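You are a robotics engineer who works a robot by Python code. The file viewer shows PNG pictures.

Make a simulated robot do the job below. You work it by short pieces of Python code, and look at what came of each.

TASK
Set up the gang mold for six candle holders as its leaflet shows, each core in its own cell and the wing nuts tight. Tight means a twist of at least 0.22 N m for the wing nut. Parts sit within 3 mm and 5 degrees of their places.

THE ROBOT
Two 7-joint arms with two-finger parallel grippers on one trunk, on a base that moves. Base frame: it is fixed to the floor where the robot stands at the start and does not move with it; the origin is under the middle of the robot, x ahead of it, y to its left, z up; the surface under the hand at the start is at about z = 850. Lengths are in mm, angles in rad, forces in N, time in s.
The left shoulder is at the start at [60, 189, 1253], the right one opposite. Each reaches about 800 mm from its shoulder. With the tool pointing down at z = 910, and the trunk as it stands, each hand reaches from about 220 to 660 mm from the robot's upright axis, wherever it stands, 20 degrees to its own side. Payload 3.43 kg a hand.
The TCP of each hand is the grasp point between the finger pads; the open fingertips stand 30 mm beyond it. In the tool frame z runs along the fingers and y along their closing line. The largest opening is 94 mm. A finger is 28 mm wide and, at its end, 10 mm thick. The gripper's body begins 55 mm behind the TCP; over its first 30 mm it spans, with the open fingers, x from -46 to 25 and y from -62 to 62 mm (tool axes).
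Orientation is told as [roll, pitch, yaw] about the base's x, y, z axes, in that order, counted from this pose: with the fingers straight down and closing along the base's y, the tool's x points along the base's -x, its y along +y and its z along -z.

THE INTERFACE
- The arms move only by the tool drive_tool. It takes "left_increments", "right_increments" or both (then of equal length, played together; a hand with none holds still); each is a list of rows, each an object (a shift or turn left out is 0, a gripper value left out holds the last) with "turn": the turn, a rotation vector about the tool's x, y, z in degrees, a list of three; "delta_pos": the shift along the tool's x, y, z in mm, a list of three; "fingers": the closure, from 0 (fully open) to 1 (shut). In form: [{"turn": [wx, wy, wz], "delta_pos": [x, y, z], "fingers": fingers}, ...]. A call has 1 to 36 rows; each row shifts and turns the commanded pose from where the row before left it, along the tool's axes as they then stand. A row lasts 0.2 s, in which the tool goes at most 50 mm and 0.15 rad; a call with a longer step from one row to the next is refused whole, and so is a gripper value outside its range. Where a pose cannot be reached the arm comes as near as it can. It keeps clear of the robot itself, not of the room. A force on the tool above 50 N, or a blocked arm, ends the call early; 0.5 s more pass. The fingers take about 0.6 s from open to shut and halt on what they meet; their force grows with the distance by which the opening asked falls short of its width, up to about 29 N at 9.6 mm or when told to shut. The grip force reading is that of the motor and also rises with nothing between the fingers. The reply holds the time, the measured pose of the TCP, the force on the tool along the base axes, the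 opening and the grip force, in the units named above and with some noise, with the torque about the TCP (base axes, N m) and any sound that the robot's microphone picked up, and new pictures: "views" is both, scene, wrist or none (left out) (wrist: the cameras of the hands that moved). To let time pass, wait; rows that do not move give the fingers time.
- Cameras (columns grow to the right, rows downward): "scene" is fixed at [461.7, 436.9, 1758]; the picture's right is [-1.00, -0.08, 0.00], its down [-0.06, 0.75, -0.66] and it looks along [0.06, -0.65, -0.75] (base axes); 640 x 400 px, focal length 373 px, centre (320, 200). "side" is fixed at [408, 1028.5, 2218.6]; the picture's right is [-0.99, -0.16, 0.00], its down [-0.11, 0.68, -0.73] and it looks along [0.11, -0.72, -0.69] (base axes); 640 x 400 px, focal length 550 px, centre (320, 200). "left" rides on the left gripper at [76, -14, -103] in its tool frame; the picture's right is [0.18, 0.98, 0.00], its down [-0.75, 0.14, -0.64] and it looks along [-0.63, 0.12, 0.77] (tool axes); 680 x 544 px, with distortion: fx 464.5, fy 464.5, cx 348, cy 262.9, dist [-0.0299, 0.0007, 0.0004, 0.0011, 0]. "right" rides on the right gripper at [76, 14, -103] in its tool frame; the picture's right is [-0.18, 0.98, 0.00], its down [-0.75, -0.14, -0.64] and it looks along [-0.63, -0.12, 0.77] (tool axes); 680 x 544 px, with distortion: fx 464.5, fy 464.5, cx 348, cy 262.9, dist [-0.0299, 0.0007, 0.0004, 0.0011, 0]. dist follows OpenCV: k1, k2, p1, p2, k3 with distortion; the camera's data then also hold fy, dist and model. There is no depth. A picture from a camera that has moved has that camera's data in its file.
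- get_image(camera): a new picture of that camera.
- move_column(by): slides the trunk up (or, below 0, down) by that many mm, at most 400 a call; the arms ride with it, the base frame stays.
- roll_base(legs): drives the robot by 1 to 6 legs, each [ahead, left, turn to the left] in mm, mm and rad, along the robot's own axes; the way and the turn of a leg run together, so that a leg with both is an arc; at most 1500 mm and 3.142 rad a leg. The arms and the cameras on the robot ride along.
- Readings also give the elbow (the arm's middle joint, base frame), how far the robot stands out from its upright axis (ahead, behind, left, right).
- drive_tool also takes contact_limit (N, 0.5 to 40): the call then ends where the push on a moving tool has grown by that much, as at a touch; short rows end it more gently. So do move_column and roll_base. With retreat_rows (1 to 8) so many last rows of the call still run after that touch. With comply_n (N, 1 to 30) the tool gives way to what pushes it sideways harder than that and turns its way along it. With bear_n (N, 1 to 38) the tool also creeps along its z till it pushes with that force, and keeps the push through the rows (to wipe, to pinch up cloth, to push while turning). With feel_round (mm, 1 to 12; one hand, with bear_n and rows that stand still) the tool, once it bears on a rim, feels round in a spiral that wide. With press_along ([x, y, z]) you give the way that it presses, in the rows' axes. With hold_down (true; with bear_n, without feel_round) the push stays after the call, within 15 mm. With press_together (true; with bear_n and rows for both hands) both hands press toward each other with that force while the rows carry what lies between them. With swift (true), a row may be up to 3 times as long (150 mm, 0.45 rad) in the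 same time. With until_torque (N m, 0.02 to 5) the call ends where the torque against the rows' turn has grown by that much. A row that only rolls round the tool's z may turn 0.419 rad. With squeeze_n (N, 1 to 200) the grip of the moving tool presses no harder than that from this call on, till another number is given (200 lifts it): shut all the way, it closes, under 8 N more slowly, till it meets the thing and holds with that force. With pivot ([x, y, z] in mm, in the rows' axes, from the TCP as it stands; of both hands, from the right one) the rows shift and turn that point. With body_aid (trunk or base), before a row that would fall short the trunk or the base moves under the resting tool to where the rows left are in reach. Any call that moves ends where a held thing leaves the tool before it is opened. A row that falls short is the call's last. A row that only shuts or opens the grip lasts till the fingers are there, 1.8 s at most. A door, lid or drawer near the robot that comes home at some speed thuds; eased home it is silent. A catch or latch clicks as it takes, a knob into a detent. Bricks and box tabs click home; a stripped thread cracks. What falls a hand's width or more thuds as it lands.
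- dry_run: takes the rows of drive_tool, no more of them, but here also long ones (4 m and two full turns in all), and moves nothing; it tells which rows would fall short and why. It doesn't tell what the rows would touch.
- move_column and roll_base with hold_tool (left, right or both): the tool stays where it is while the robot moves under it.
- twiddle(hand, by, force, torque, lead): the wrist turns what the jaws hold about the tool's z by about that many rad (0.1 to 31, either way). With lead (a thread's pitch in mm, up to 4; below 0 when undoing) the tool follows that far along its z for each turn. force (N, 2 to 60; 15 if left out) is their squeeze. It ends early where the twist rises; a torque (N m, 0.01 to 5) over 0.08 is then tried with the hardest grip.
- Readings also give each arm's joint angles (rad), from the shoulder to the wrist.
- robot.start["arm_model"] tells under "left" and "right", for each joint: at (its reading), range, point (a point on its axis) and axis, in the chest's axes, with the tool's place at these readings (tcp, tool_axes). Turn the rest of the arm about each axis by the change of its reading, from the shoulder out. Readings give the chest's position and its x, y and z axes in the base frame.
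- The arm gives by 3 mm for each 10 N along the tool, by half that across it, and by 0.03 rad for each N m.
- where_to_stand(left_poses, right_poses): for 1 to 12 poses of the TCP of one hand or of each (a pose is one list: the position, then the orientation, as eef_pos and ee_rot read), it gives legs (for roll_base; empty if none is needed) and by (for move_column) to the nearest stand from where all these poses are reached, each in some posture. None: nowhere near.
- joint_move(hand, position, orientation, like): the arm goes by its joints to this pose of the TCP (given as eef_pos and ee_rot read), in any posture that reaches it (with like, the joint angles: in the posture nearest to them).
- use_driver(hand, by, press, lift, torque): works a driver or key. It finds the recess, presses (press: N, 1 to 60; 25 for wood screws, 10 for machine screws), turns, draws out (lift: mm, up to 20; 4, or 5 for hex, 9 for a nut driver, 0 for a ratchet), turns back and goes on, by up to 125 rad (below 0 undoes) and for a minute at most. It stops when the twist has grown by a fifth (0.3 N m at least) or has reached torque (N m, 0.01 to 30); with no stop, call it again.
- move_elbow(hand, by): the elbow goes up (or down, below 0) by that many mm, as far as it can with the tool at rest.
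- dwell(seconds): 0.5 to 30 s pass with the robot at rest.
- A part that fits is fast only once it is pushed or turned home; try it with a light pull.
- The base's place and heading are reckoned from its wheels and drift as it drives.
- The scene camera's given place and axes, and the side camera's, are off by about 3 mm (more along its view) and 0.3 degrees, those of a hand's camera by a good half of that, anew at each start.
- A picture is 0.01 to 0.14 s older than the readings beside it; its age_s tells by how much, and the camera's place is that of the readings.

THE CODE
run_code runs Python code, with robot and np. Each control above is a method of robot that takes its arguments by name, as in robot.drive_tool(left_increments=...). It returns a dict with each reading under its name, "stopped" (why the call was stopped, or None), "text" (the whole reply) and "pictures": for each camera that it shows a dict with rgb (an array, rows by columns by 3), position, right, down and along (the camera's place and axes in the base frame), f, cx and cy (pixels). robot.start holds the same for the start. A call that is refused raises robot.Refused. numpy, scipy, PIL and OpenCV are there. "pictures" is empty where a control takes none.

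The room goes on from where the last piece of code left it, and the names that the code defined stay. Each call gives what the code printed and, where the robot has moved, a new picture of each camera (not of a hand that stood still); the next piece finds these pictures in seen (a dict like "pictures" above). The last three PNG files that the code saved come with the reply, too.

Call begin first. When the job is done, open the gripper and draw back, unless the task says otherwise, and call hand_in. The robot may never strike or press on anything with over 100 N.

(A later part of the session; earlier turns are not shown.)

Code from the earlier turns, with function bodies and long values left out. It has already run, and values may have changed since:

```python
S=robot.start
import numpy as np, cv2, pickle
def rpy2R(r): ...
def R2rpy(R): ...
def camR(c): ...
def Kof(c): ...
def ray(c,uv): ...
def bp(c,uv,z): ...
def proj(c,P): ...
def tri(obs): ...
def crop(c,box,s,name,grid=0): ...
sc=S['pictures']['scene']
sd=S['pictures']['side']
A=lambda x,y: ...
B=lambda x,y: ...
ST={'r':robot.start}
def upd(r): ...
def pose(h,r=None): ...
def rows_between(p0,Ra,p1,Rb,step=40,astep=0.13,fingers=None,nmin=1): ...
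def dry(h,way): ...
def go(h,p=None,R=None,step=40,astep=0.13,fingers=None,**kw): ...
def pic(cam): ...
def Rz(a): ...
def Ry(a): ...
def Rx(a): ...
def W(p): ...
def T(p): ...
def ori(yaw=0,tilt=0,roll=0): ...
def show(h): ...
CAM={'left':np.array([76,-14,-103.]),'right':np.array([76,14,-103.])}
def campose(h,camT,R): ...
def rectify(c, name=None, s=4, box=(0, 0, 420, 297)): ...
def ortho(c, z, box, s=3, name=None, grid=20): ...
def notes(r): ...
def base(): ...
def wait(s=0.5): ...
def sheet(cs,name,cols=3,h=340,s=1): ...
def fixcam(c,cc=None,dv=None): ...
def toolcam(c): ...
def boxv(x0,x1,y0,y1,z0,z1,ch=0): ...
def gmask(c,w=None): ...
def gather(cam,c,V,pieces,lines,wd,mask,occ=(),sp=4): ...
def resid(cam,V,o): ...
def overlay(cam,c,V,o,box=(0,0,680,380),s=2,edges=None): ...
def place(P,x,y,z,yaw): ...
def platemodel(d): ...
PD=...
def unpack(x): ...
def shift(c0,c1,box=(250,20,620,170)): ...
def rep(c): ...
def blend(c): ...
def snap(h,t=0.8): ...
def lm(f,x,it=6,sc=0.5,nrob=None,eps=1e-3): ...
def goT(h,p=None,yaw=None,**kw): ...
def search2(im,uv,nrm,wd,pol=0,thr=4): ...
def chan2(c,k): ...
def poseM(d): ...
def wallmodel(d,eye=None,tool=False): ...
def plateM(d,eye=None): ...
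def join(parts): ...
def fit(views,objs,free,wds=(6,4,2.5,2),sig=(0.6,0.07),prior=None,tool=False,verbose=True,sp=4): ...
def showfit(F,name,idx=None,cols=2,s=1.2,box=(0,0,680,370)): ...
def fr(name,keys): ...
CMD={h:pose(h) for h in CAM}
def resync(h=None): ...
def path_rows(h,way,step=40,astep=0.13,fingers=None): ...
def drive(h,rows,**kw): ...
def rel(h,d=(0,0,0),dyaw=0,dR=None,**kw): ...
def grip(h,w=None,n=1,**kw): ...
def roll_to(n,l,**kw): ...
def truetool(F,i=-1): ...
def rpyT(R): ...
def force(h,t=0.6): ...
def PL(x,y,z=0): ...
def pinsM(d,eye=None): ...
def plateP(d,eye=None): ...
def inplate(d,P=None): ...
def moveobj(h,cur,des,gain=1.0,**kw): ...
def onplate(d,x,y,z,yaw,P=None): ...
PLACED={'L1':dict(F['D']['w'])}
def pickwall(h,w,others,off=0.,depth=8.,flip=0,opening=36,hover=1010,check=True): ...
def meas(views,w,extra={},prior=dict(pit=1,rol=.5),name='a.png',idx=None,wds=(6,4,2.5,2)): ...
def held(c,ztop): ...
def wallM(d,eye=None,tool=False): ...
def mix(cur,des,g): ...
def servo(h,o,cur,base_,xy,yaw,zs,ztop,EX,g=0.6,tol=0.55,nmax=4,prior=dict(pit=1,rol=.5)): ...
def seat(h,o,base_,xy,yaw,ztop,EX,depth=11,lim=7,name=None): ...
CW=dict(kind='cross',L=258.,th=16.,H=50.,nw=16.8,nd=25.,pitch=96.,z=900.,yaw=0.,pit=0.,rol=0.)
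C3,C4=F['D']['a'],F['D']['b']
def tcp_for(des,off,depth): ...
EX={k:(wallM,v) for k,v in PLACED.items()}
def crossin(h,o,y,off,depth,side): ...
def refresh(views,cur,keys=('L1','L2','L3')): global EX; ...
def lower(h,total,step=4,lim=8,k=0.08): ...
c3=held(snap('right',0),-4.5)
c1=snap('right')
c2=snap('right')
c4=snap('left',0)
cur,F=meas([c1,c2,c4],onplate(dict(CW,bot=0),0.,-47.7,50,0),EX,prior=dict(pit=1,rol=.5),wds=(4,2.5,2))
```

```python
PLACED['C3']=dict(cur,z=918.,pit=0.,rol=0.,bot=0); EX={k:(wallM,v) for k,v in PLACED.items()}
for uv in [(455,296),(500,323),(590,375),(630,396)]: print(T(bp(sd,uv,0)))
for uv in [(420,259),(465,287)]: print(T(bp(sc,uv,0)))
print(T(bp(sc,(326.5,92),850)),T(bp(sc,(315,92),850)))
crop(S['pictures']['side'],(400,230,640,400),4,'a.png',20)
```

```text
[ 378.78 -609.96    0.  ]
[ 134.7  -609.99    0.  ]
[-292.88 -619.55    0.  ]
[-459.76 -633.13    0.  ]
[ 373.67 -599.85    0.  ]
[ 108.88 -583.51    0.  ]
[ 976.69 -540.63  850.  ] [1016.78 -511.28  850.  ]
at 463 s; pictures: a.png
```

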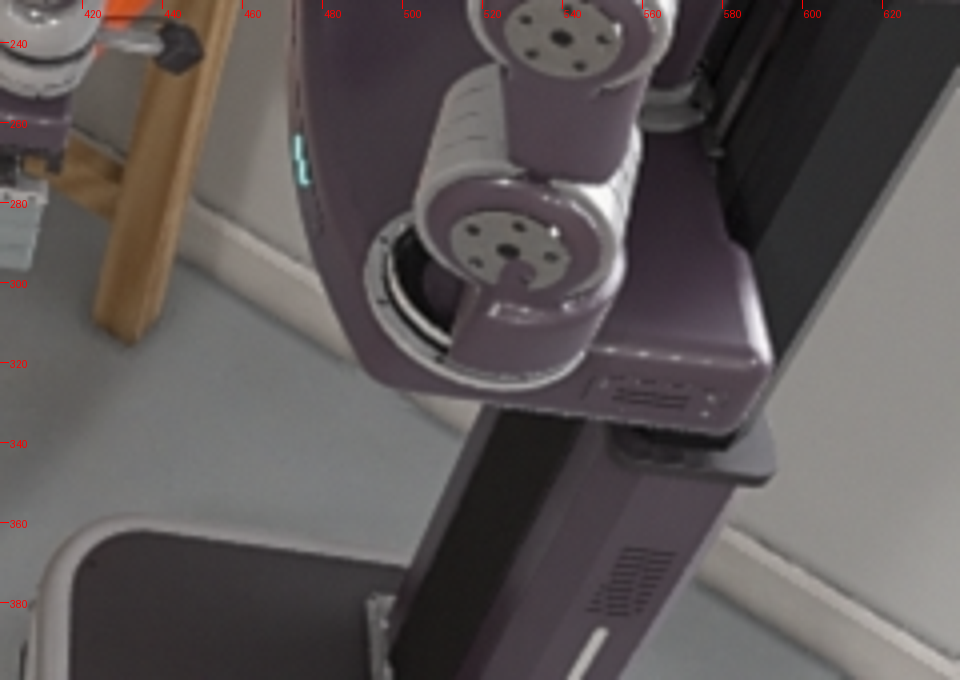

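```python
go('right',W([560,-330,1030]),ori(5))
p,R,F=pickwall('right',dict(C4,L=258.),{},off=36,depth=7,opening=38)
off=(p[:2]-[C4['x'],C4['y']])@Rz(C4['yaw'])[:2,0]; dep=C4['z']-p[2]; print(off,dep)
cur,F=crossin('right','left',-143.6,off,dep,1)
```

```text
N 87 med 0.07 
[[ 0.01  0.59 -0.09  0.01  0.01  0.06]]
hover [ 583.11 -429.16  941.01] [-0.17  0.11 -1.15]
N 38 med 0.1 
[[ 0.    0.2  -0.04 -0.   -0.   -0.01]]
at [ 586.7  -429.35  890.45] [ 0.24 -0.28 -0.69]
(array([ 0.27,  0.52, -0.2 ]), array([-0.02, -0.12,  0.  ]))
right T [ 587.43 -429.55  890.6 ] rpyT [ 0.34 -0.23 -0.74] F [ 0.27  0.52 -0.2 ] tq [-0.02 -0.12  0.  ] w 19.9 g 29.1 q [ 0.54  0.98  0.56  1.09  0.01  0.51 -0.55]
(array([ 0.09, -0.53, -0.7 ]), array([-0.02, -0.03,  0.  ]))
right T [ 585.95 -429.05  940.8 ] rpyT [ 0.34 -0.29 -0.74] F [ 0.09 -0.53 -0.7 ] tq [-0.02 -0.03  0.  ] w 19.9 g 29.2 q [ 0.54  0.83  0.56  1.18  0.01  0.56 -0.55]
37.848066461105226 8.77651282434499
N 1697 med 0.25 w.x=556.24(0.16) w.y=-134.35(0.14) w.z=972.25(0.15) w.yaw=-1.46(0.13) w.pit=0.20(0.13) w.rol=-0.20(0.11)
inplate [  -0.47 -143.69  104.23   -0.35    0.2    -0.2 ]
at 492 s; pictures: scene, right, left, side, a.png
```

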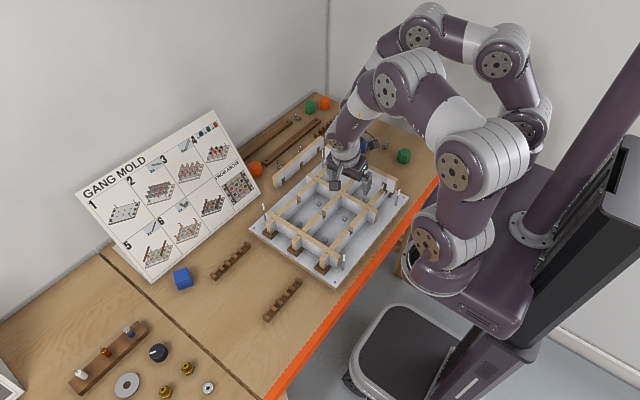

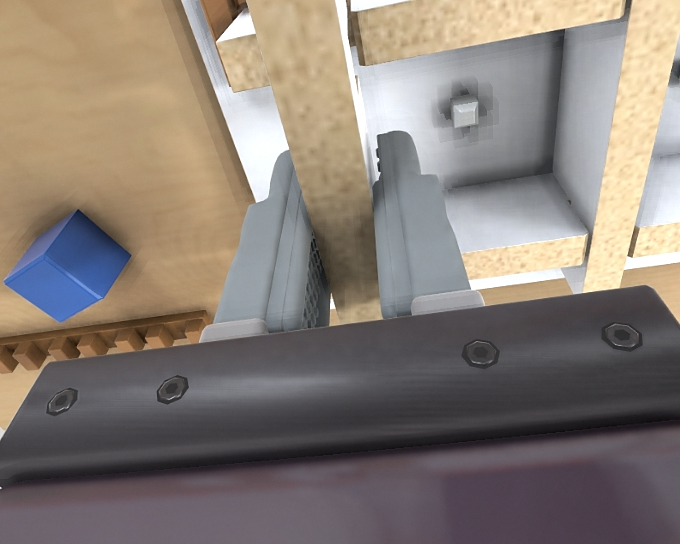

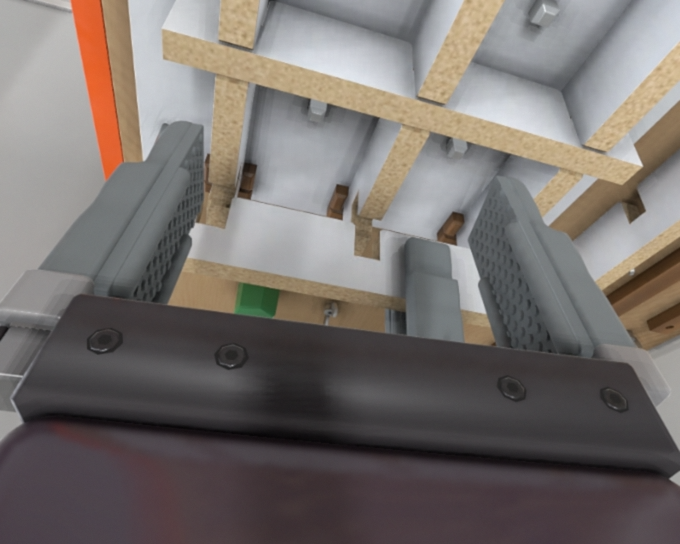

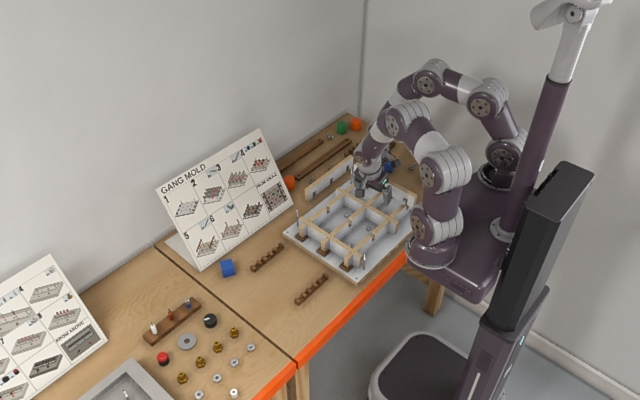

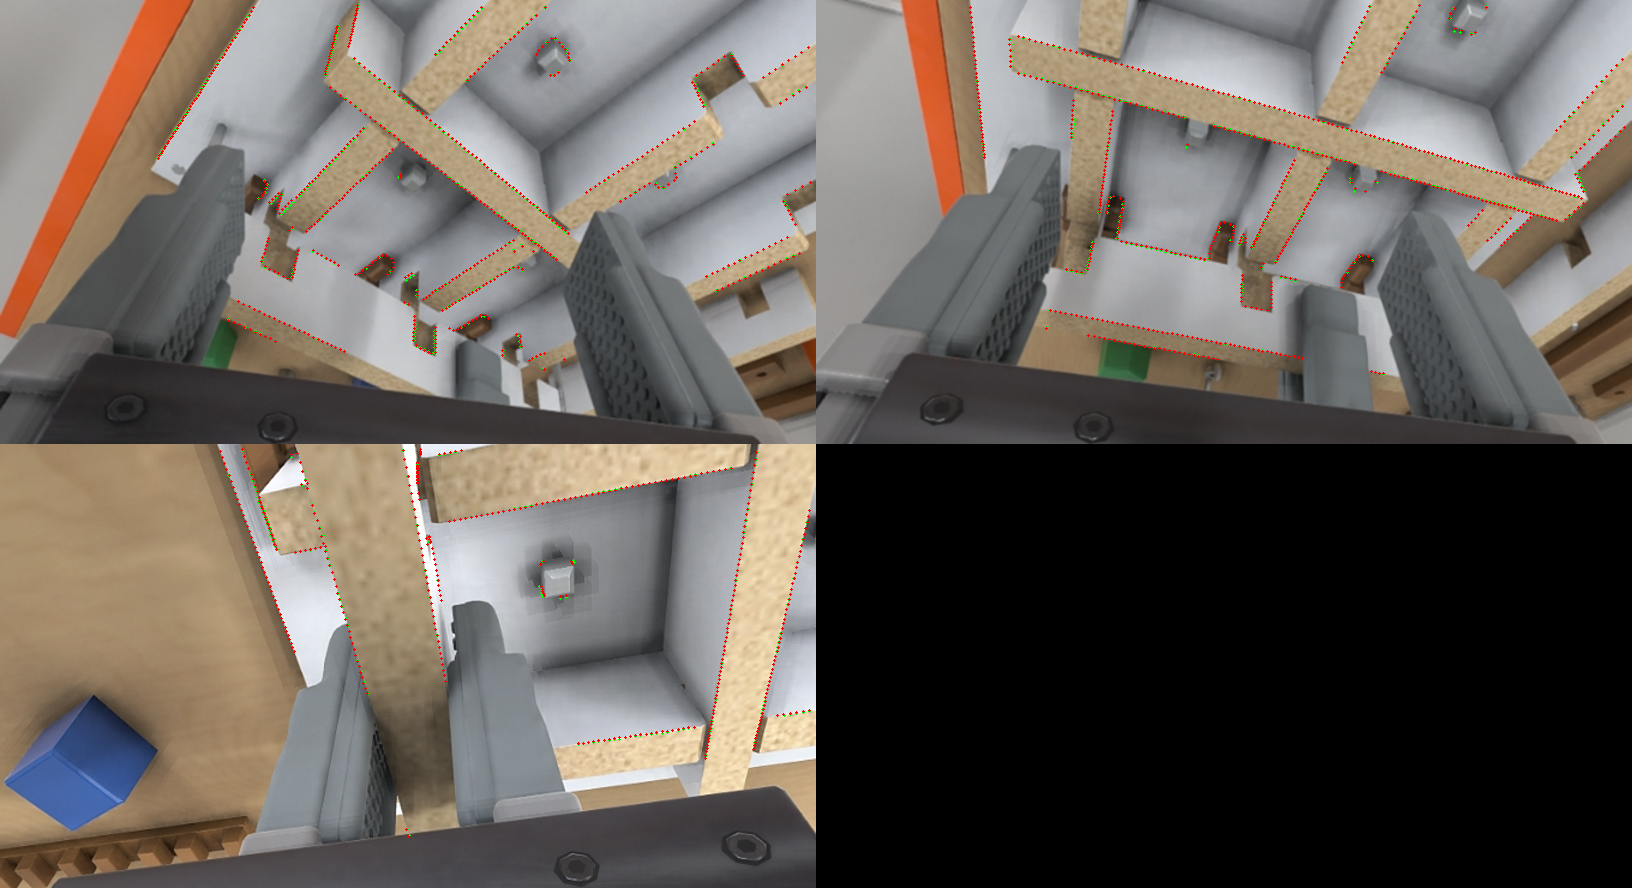

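```python
cur,F,ok=servo('right','left',cur,CW,(0.1,-143.6),0,[101,94,80],-dep,EX,nmax=2,g=0.5,prior=dict(pit=1,rol=.5,x=1))
assert ok
lower('right',40,lim=9)
print(T(pose('right')[0])[2]+dep-868)
```

```text
z 101 err [ -0.39   0.53 101.49  -0.38   0.26  -0.17] F [-0.89 -0.08 -1.4 ] [-0.01 -0.05 -0.01] med 0.22
z 101 err [ -0.41  -0.82 100.92   0.17  -0.19   0.13] F [-0.03 -0.14 -1.4 ] [ 0.   -0.06  0.  ] med 0.22
z 94 err [-0.7  -0.65 93.9   0.21 -0.2   0.18] F [-0.    0.58 -1.9 ] [ 0.04 -0.02 -0.01] med 0.21
z 94 err [-0.24  0.46 93.93 -0.38  0.19 -0.1 ] F [-0.15 -0.33 -1.1 ] [ 0.   -0.06  0.  ] med 0.22
z 80 err [-0.08 -0.01 80.48  0.21  0.17 -0.13] F [-0.19  0.12 -0.3 ] [ 0.03 -0.06  0.  ] med 0.21
[ 596.08 -133.37  936.2 ] [-0.4   0.46 -0.6 ] [-0.04 -0.06  0.02]
[ 596.4  -134.46  933.  ] [ 0.19  0.46 -1.7 ] [ 0.   -0.04  0.01]
[ 595.7  -134.66  928.7 ] [ 0.44 -0.91 -1.6 ] [ 0.01 -0.03 -0.03]
[ 595.42 -134.01  924.7 ] [ 0.01 -1.75  0.  ] [-0.05 -0.08 -0.07]
[ 596.05 -134.09  921.4 ] [-0.12  0.39 -0.9 ] [-0.   -0.05 -0.02]
[ 596.16 -134.26  915.7 ] [-1.6  0.9 -1.1] [ 0.01 -0.02 -0.04]
[ 595.75 -135.33  912.6 ] [-0.08 -0.64 -1.  ] [ 0.03 -0.04 -0.02]
[ 596.43 -134.33  909.3 ] [-0.22 -0.02  4.8 ] [ 0.06  0.11 -0.02]
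  >> stopped in row 4 (right hand): the force on the tool changed by as much as was asked; the commanded pose now lies on the row's line, as far along as the tool got
STOP: stopped in row 4 (right hand): the force on the tool changed by as much as was asked; the commanded pose now lies on the row's line, as far along as the tool got
[ 596.16 -134.26  909.2 ] [-0.05 -2.61 -0.3 ] [ 0.04 -0.12 -0.07]
49.976512824345036
at 516 s; pictures: scene, right, side
```

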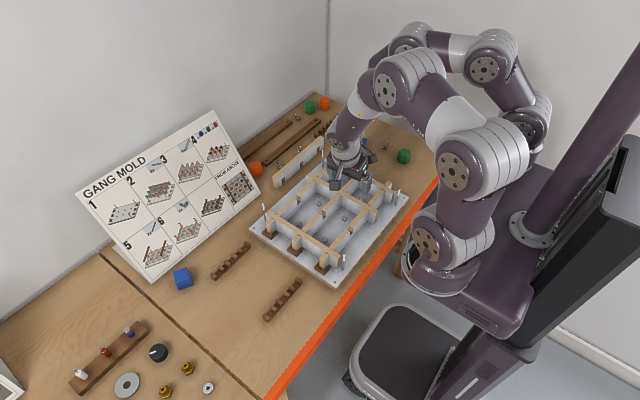

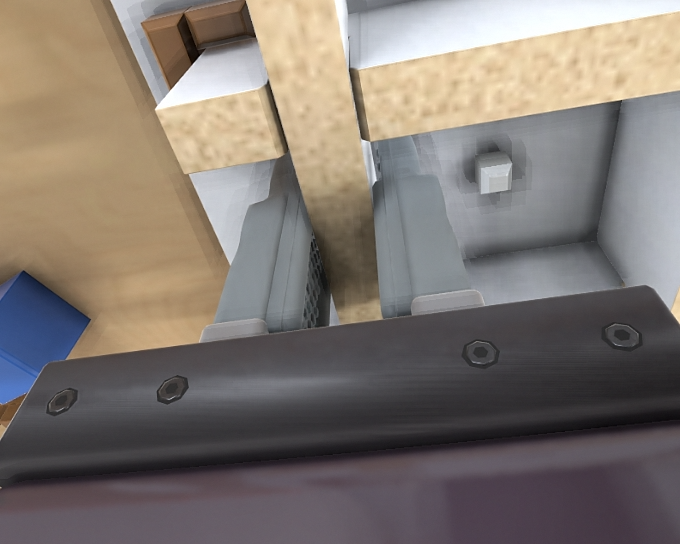

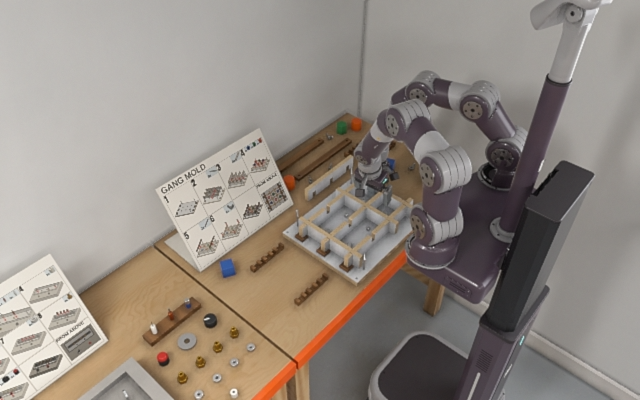

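```python
grip('right',28); print(force('right'))
rel('right',(0,0,20),step=5,contact_limit=6); go('right',W([595,-150,1040]),ori(0),step=25); grip('right',94)
PLACED['C4']=onplate(dict(CW,bot=0),0.1,-143.6,50,0); EX={k:(wallM,v) for k,v in PLACED.items()}
lib13=r'''
G=[np.eye(3),np.zeros(3)]
def pose(h,r=None):
    r=r or ST['r']; return G[0]@np.array(r[h+'_eef_pos'],float)+G[1], G[0]@rpy2R(r[h+'_ee_rot'])
def pic(cam):
    c=dict(robot.get_image(camera=cam)['pictures'][cam])
    if cam in CAM:
        c['position']=G[0]@c['position']+G[1]
        for k in ('right','down','along'): c[k]=G[0]@c[k]
    return c
def register(views,objs,wds=(10,7,4,2.5,2)):
    F=fit(views,objs,[],wds=wds,sig=(3,0.3),verbose=False)
    Ps=[];Qs=[]
    for i,c in enumerate(views):
        cm=F['cams'][i]; c0=fixcam(c); M=camR(cm)@camR(c0).T
        for uv in ((250,60),(450,60),(350,250)):
            P=bp(c0,uv,900); Ps.append(P); Qs.append(M@(P-c0['position'])+cm['position'])
    Ps=np.array(Ps);Qs=np.array(Qs); a=Ps-Ps.mean(0); b=Qs-Qs.mean(0)
    yaw=np.degrees(np.arctan2((a[:,0]*b[:,1]-a[:,1]*b[:,0]).sum(),(a[:,:2]*b[:,:2]).sum()))
    Q=Rz(yaw); t=Qs.mean(0)-Q@Ps.mean(0); t[2]=0
    print('register: med %.2f N %d yaw %.2f shift'%(F['med'],F['N'],yaw),T(Qs.mean(0)-Ps.mean(0)),'scatter',(Qs-(Ps@Q.T+t)).std(0))
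    G[0]=Q@G[0]; G[1]=Q@G[1]+t
    for h in CMD: CMD[h]=(Q@CMD[h][0]+t,Q@CMD[h][1])
    return F
'''
open('lib13.py','w').write(lib13); exec(lib13)
go('left',W([450,120,1070]),ori(-20)); goT('right',(450,-130,1070),10)
roll_to(230,0)
ALL=lambda:dict({'P':(plateP,PD)},**EX)
F=register([snap('left'),snap('right',0)],ALL()); print(F['dv']); showfit(F,'a.png')
VD=[]
for p,y in [((700,-60,1010),0),((700,-190,1010),0)]:
    goT('right',p,y); VD.append(snap('right'))
sheet([ortho(fixcam(c),899,(720,960,-330,70),2.2) for c in VD],'b.png',1)
```

```text
(array([0.49, 0.54, 0.  ]), array([-0.01, -0.01,  0.  ]))
base [230.64   0.08  -0.17] None
register: med 0.22 N 1013 yaw -0.05 shift [0.66 0.29 0.4 ] scatter [0.29 0.67 0.3 ]
[[ 0.3  -1.74  0.27  0.42 -0.19  0.14]
 [ 0.17  0.47  0.33  0.17 -0.09  0.  ]]
at 534 s; pictures: scene, right, left, side, a.png, b.png
```

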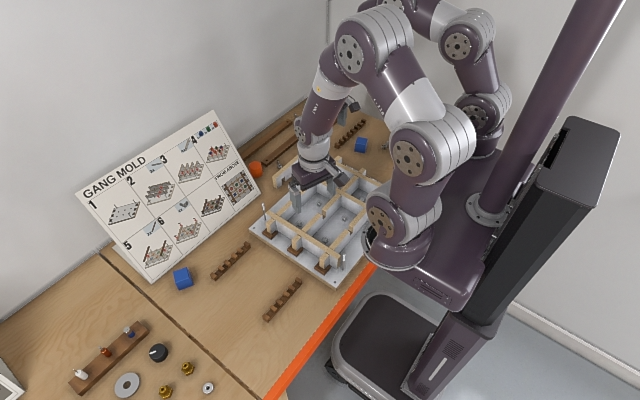

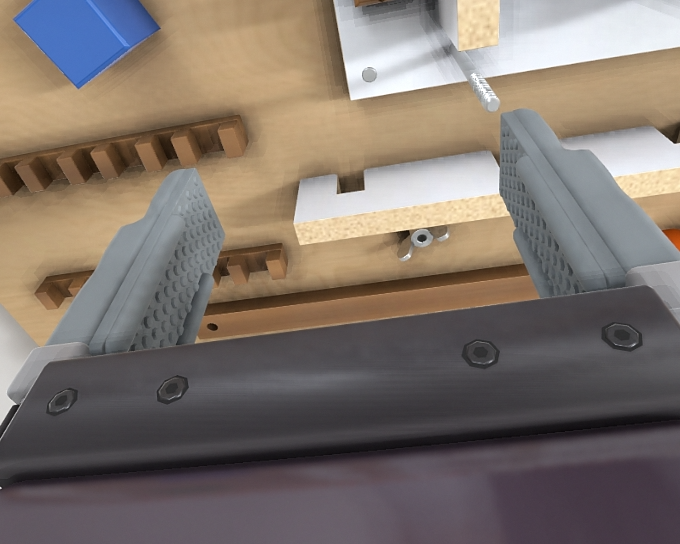

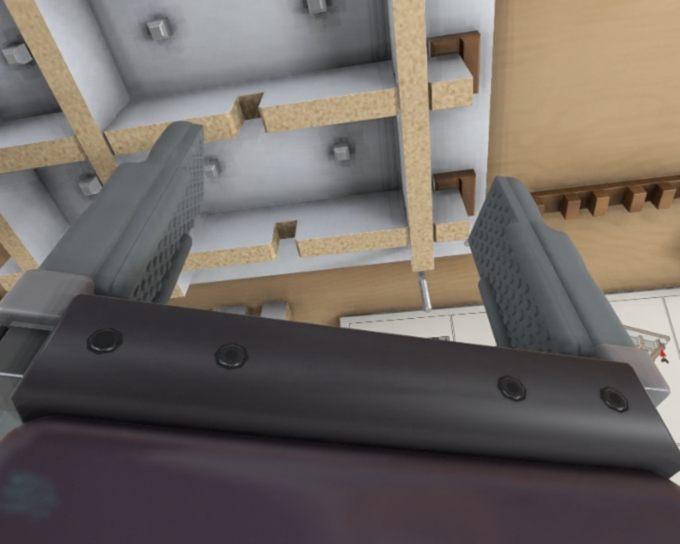

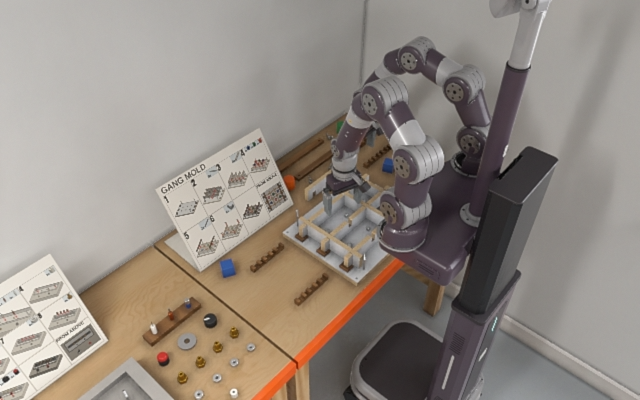

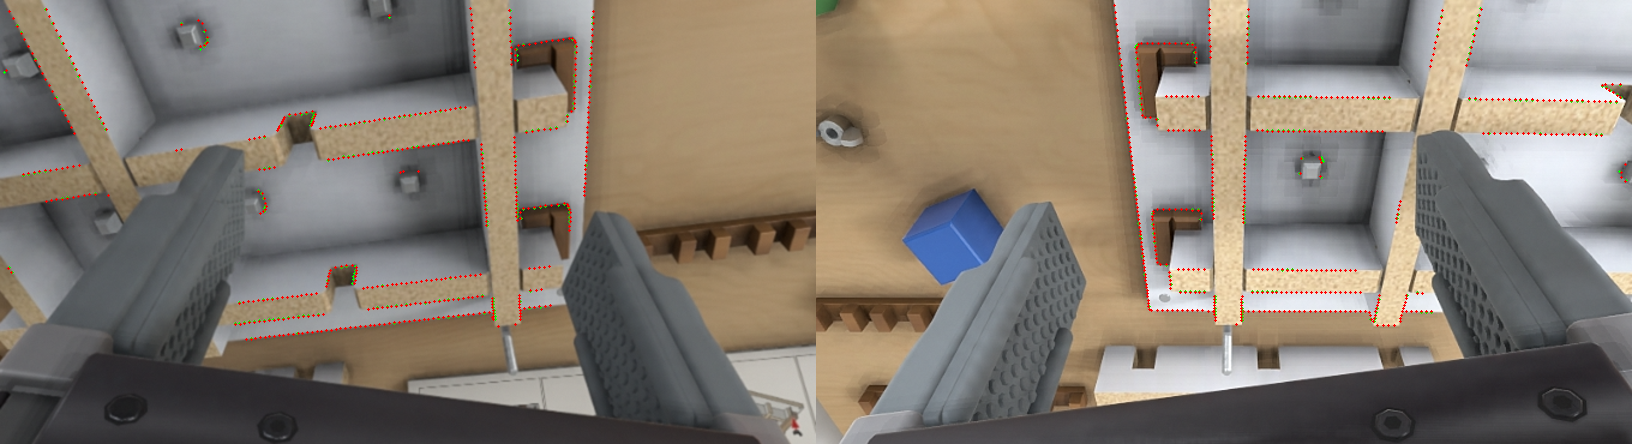

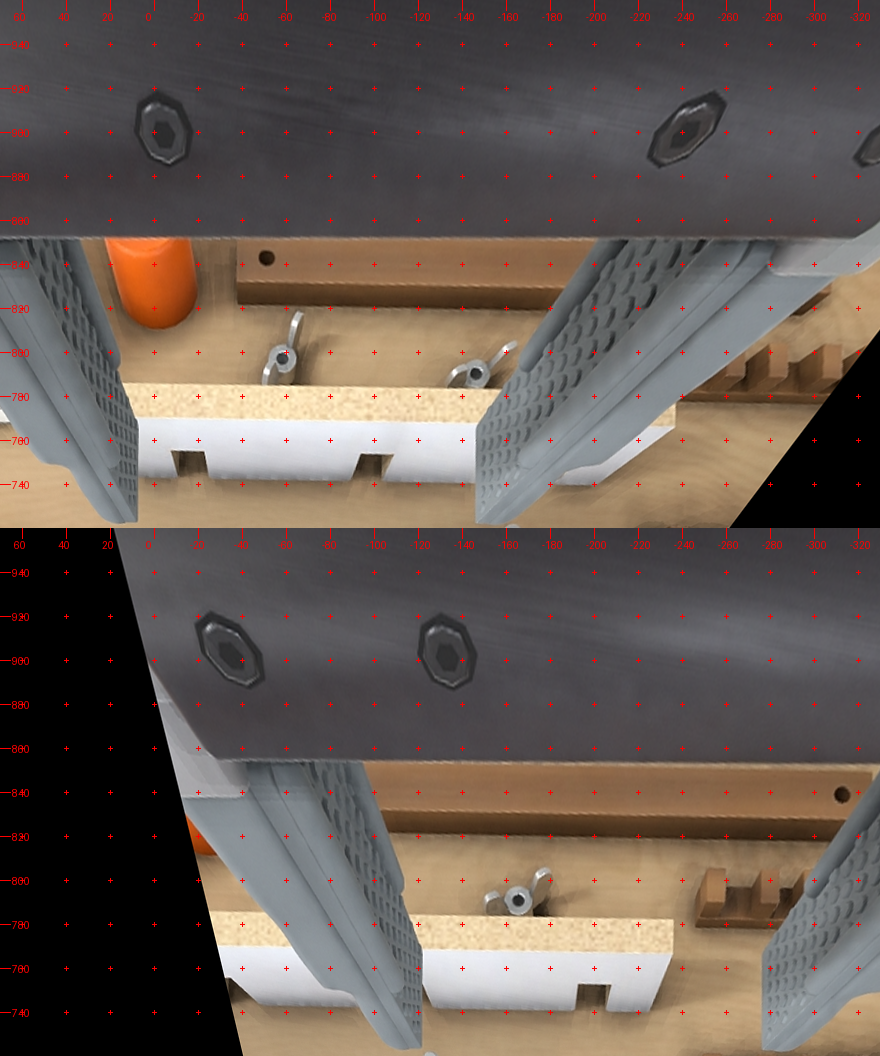

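```python
F=fit(VD,{'w':(wallM,dict(CW,x=777.,y=-107.,yaw=-91.,z=899.2)),'P':(plateP,PD),'C4':EX['C4']},fr('w','x y yaw z'),verbose=2); C2=F['D']['w']
print(dry('right',[(W([777,-143,990]),ori(-91)),(W([777,-143,890]),ori(-91))]))
goT('left',(520,200,1060),-30)
goT('right',(720,-160,1000),-60)
p,R,F=pickwall('right',C2,{},off=36,depth=7,opening=32,hover=995)
off=(p[:2]-[C2['x'],C2['y']])@Rz(C2['yaw'])[:2,0]; dep=C2['z']-p[2]; print(off,dep)
```

```text
N 692 med 0.11 w.x=778.25(0.35) w.y=-108.23(0.21) w.yaw=-90.98(0.06) w.z=896.93(0.60)
[[ 0.55  0.14  0.08  0.03 -0.04  0.05]
 [ 0.45 -0.68 -0.41 -0.   -0.05  0.04]]
every row is in reach
N 29 med 0.31 
[[ 0.02 -0.   -0.   -0.   -0.   -0.01]]
hover [ 778.2  -142.16  937.24] [  0.02  -0.23 -90.91]
N 3 med 0.23 
[[ 0.8  -0.01 -0.17 -0.    0.   -0.01]]
at [ 776.66 -144.66  890.32] [ -0.1    0.24 -90.94]
(array([ 0.56,  0.23, -0.2 ]), array([-0.13,  0.02, -0.07]))
right T [ 776.92 -145.85  890.6 ] rpyT [ -0.11   0.23 -91.03] F [ 0.56  0.23 -0.2 ] tq [-0.13  0.02 -0.07] w 19.9 g 29.0 q [-0.1   1.1   0.48  0.92  0.01  0.64  1.67]
(array([ 0.21, -0.34, -1.5 ]), array([-0.05, -0.02, -0.02]))
right T [ 778.7  -146.28  941.2 ] rpyT [ -0.11   0.11 -91.03] F [ 0.21 -0.34 -1.5 ] tq [-0.05 -0.02 -0.02] w 19.9 g 29.0 q [-0.1   0.96  0.49  1.    0.    0.69  1.67]
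36.457685996196595 6.611389383275082
at 548 s; pictures: scene, right, left, side
```

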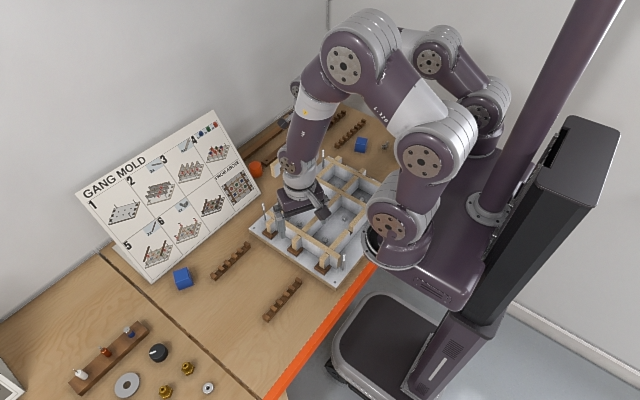

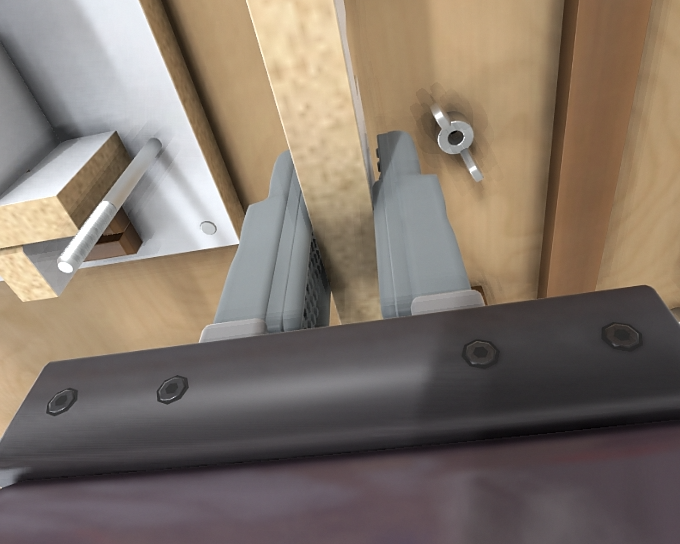

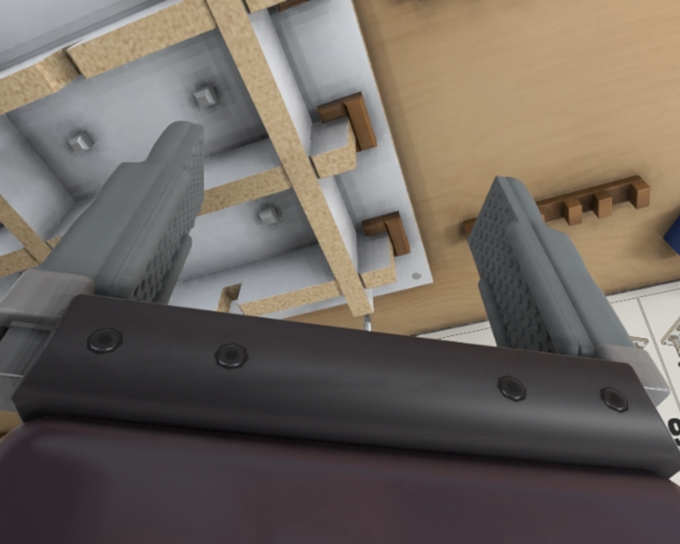

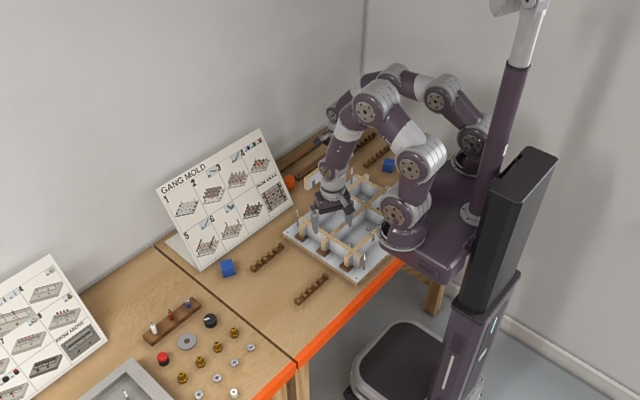

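```python
goT('right',(775,-146,1025),-91,step=20)
goT('right',(720,-130,1030),-45,step=20,astep=0.08)
goT('right',(690,-100,1030),-1,step=20,astep=0.08)
goT('left',(580,240,1060),-30)
roll_to(140,0)
F=register([snap('left'),snap('left',0)],ALL())
dep=8.3
cur,F=crossin('right','left',48.45,off,dep,1)
```

```text
base [137.67   1.32  -0.8 ] None
register: med 0.30 N 859 yaw 0.09 shift [-0.85  0.07  0.01] scatter [0.01 0.   0.26]
N 1500 med 0.27 w.x=555.73(0.24) w.y=57.62(0.13) w.z=973.51(0.21) w.yaw=-1.45(0.16) w.pit=0.27(0.24) w.rol=-0.26(0.11)
inplate [ -4.68  48.23 105.48  -0.35   0.27  -0.26]
at 571 s; pictures: scene, right, left, side, a.png
```

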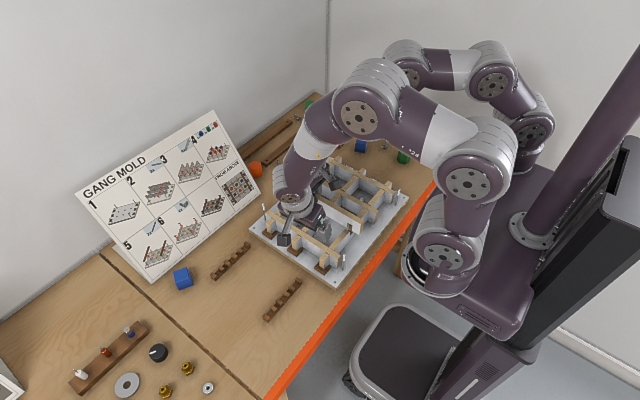

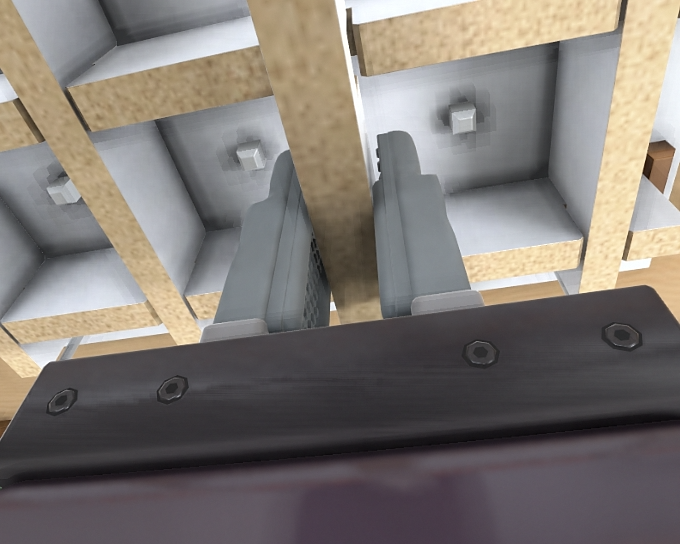

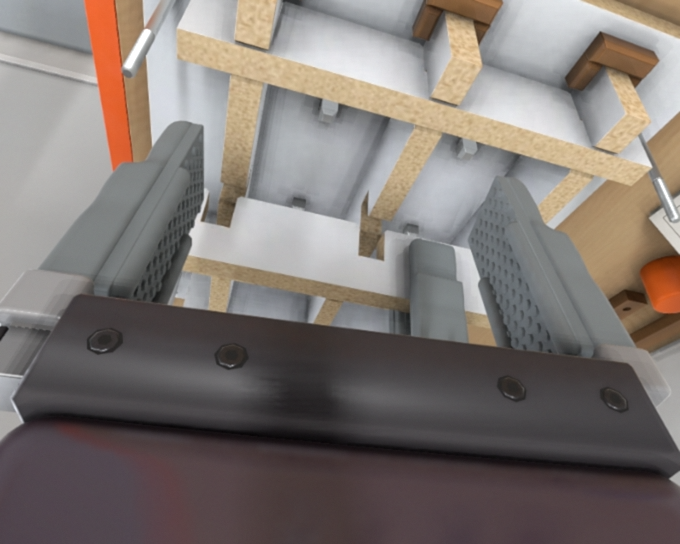

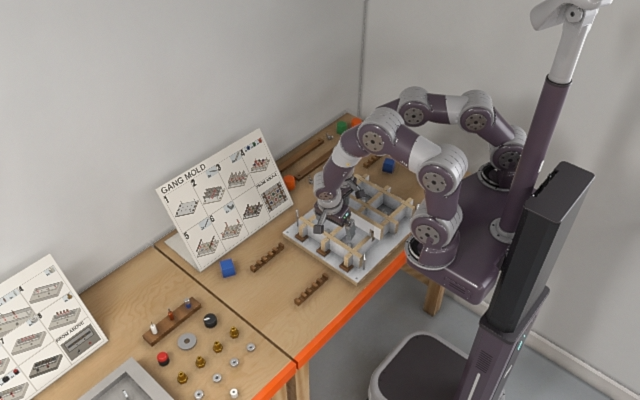

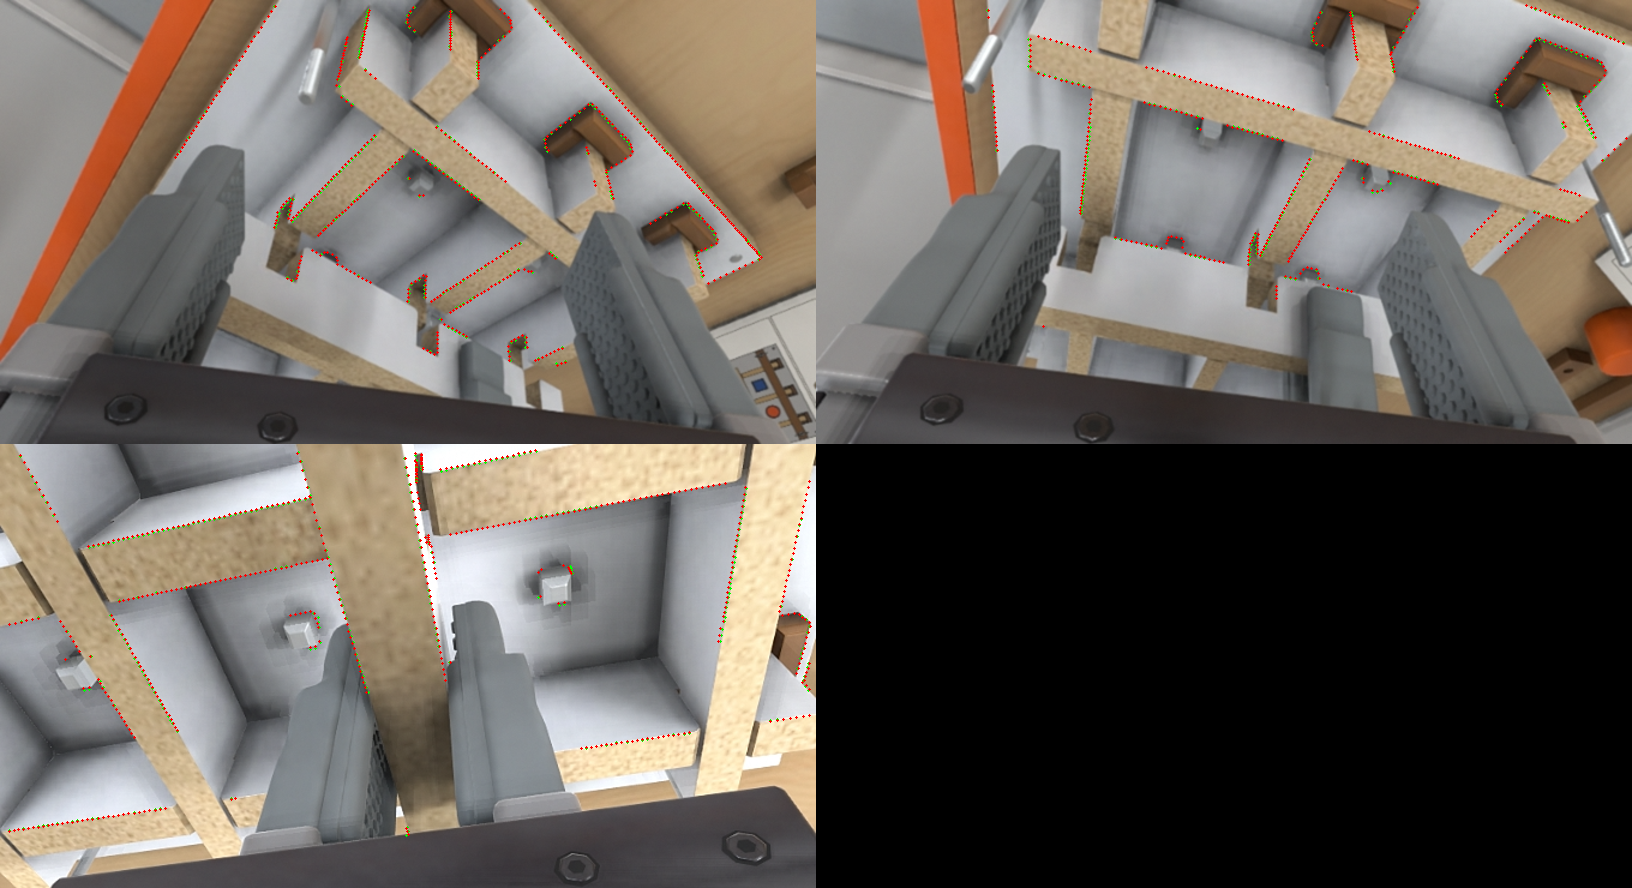

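```python
cur,F,ok=servo('right','left',cur,CW,(0.1,48.45),0,[104],-dep,EX,nmax=1,g=0.85)
cur,F,ok=servo('right','left',cur,CW,(0.1,48.45),0,[102,96],-dep,EX,nmax=2,g=0.5,prior=dict(pit=1,rol=.5,x=2))
showfit(F,'a.png')
```

```text
z 104 err [  0.69  -0.31 103.55  -0.27   0.9   -0.22] F [ 0.6   0.36 -1.1 ] [-0.01 -0.09 -0.02] med 0.30
z 102 err [  0.89  -0.46 101.85   0.18   0.65  -0.03] F [-0.83 -0.74 -1.4 ] [ 0.01 -0.07  0.02] med 0.31
z 102 err [  0.33  -0.8  102.09   0.21   0.21   0.27] F [-0.33  0.15 -2.5 ] [ 0.01 -0.03  0.01] med 0.30
z 96 err [-0.11  0.98 97.76 -1.61  0.35 -0.24] F [ 0.69 -0.75 -1.4 ] [-0.03 -0.04 -0.01] med 0.29
z 96 err [-0.29  0.67 94.58  0.64  0.08 -0.15] F [ 0.91 -0.15 -0.6 ] [-0.01 -0.04  0.02] med 0.27
at 578 s; pictures: scene, right, side, a.png
```

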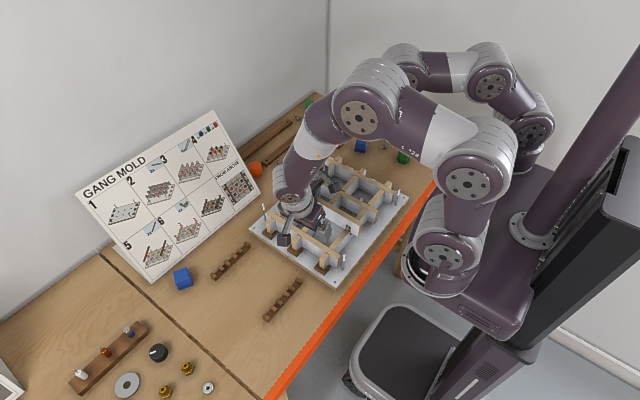

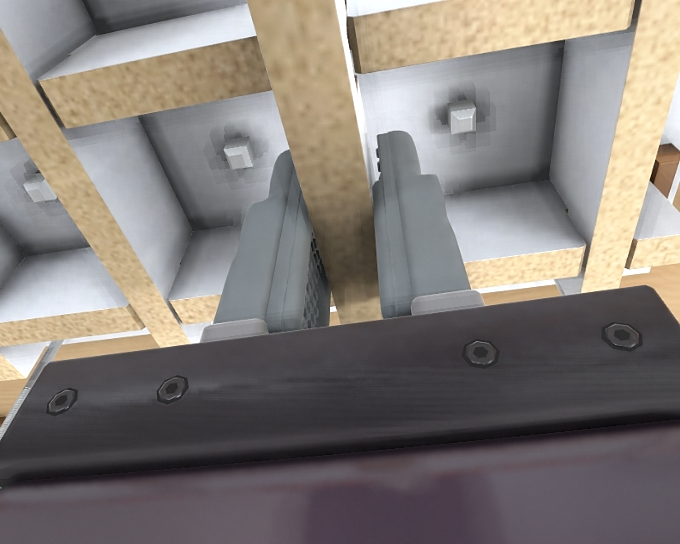

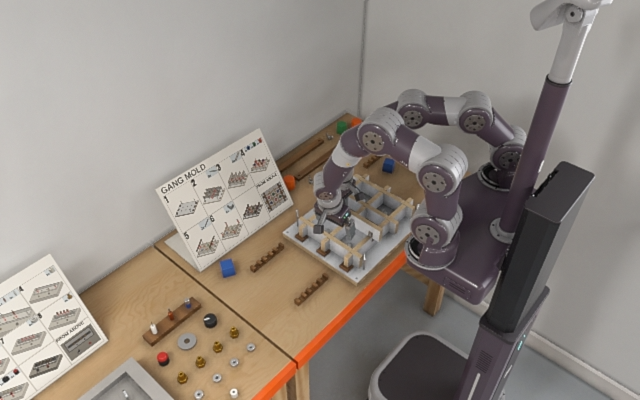

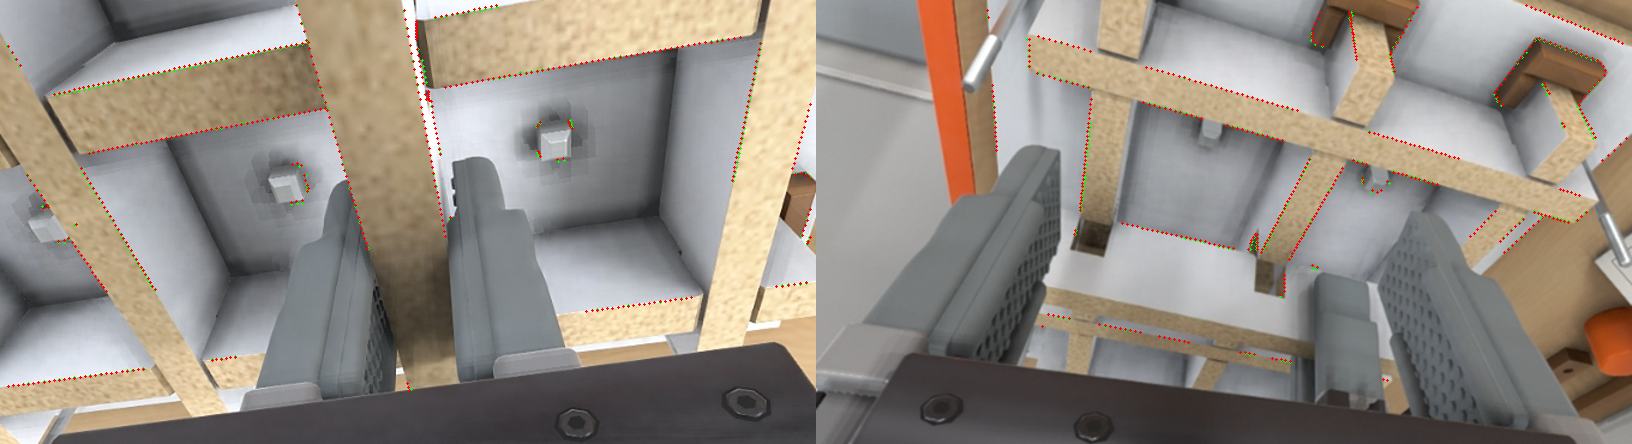

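```python
print(rpyT(truetool(F,0)[1]))
des=onplate(CW,0.1,48.55,88,0)
moveobj('right',cur,dict(des,rol=cur['rol'],pit=cur['pit']),step=1.5,contact_limit=5); print(force('right'))
vs=[held(snap('right',0),-dep),snap('left',0)]
cur,F=meas(vs,des,EX,prior=dict(pit=.5,rol=.3,x=.7,yaw=.3,z=1),name=None,wds=(4,2.5,2)); print(rpyT(truetool(F,0)[1]))
e=inplate(cur)-[0.1,48.45,0,0,0,0]
rel('right',(-0.4*e[0],-0.4*e[1],-8),step=2,contact_limit=5)
lower('right',40,lim=9)
print(T(pose('right')[0])[2]+dep-868)
```

```text
[ 0.05 -1.32 -0.11]
(array([-1.45,  3.92, -1.5 ]), array([ 0.09,  0.05, -0.09]))
N 871 med 0.29 w.x=560.73(0.42) w.y=56.92(0.11) w.z=955.22(0.26) w.yaw=-1.24(0.12) w.pit=-0.13(0.32) w.rol=0.23(0.11)
inplate [ 0.33 47.63 87.2  -0.13 -0.13  0.23]
[ 0.43 -1.63 -0.83]
[597.67  57.78 938.1 ] [-0.55  0.13 -1.7 ] [ 0.01 -0.05  0.  ]
[598.12  57.24 935.1 ] [-0.3   0.87 -1.6 ] [ 0.03 -0.04 -0.07]
[598.55  57.5  931.5 ] [-1.68 -1.85  2.2 ] [-0.07 -0.15 -0.13]
[597.78  57.03 925.8 ] [-1.24 -1.23 -2.2 ] [-0.01 -0.01 -0.11]
[598.08  57.68 922.6 ] [-0.    0.58 -1.6 ] [ 0.02  0.   -0.1 ]
[598.18  56.57 917.5 ] [-2.18  0.89 -0.6 ] [ 0.03  0.15 -0.15]
[598.87  57.34 915.  ] [-2.65  1.66 -0.2 ] [ 0.01  0.21 -0.21]
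[598.1   57.46 909.8 ] [2.02 0.53 2.6 ] [ 0.02  0.33 -0.05]
  >> stopped in row 5 (right hand): the force on the tool changed by as much as was asked; the commanded pose now lies on the row's line, as far along as the tool got
STOP: stopped in row 5 (right hand): the force on the tool changed by as much as was asked; the commanded pose now lies on the row's line, as far along as the tool got
[597.86  57.08 909.9 ] [2.4  0.29 0.5 ] [-0.01  0.13 -0.09]
50.199999999999704
at 599 s; pictures: scene, right, side
```

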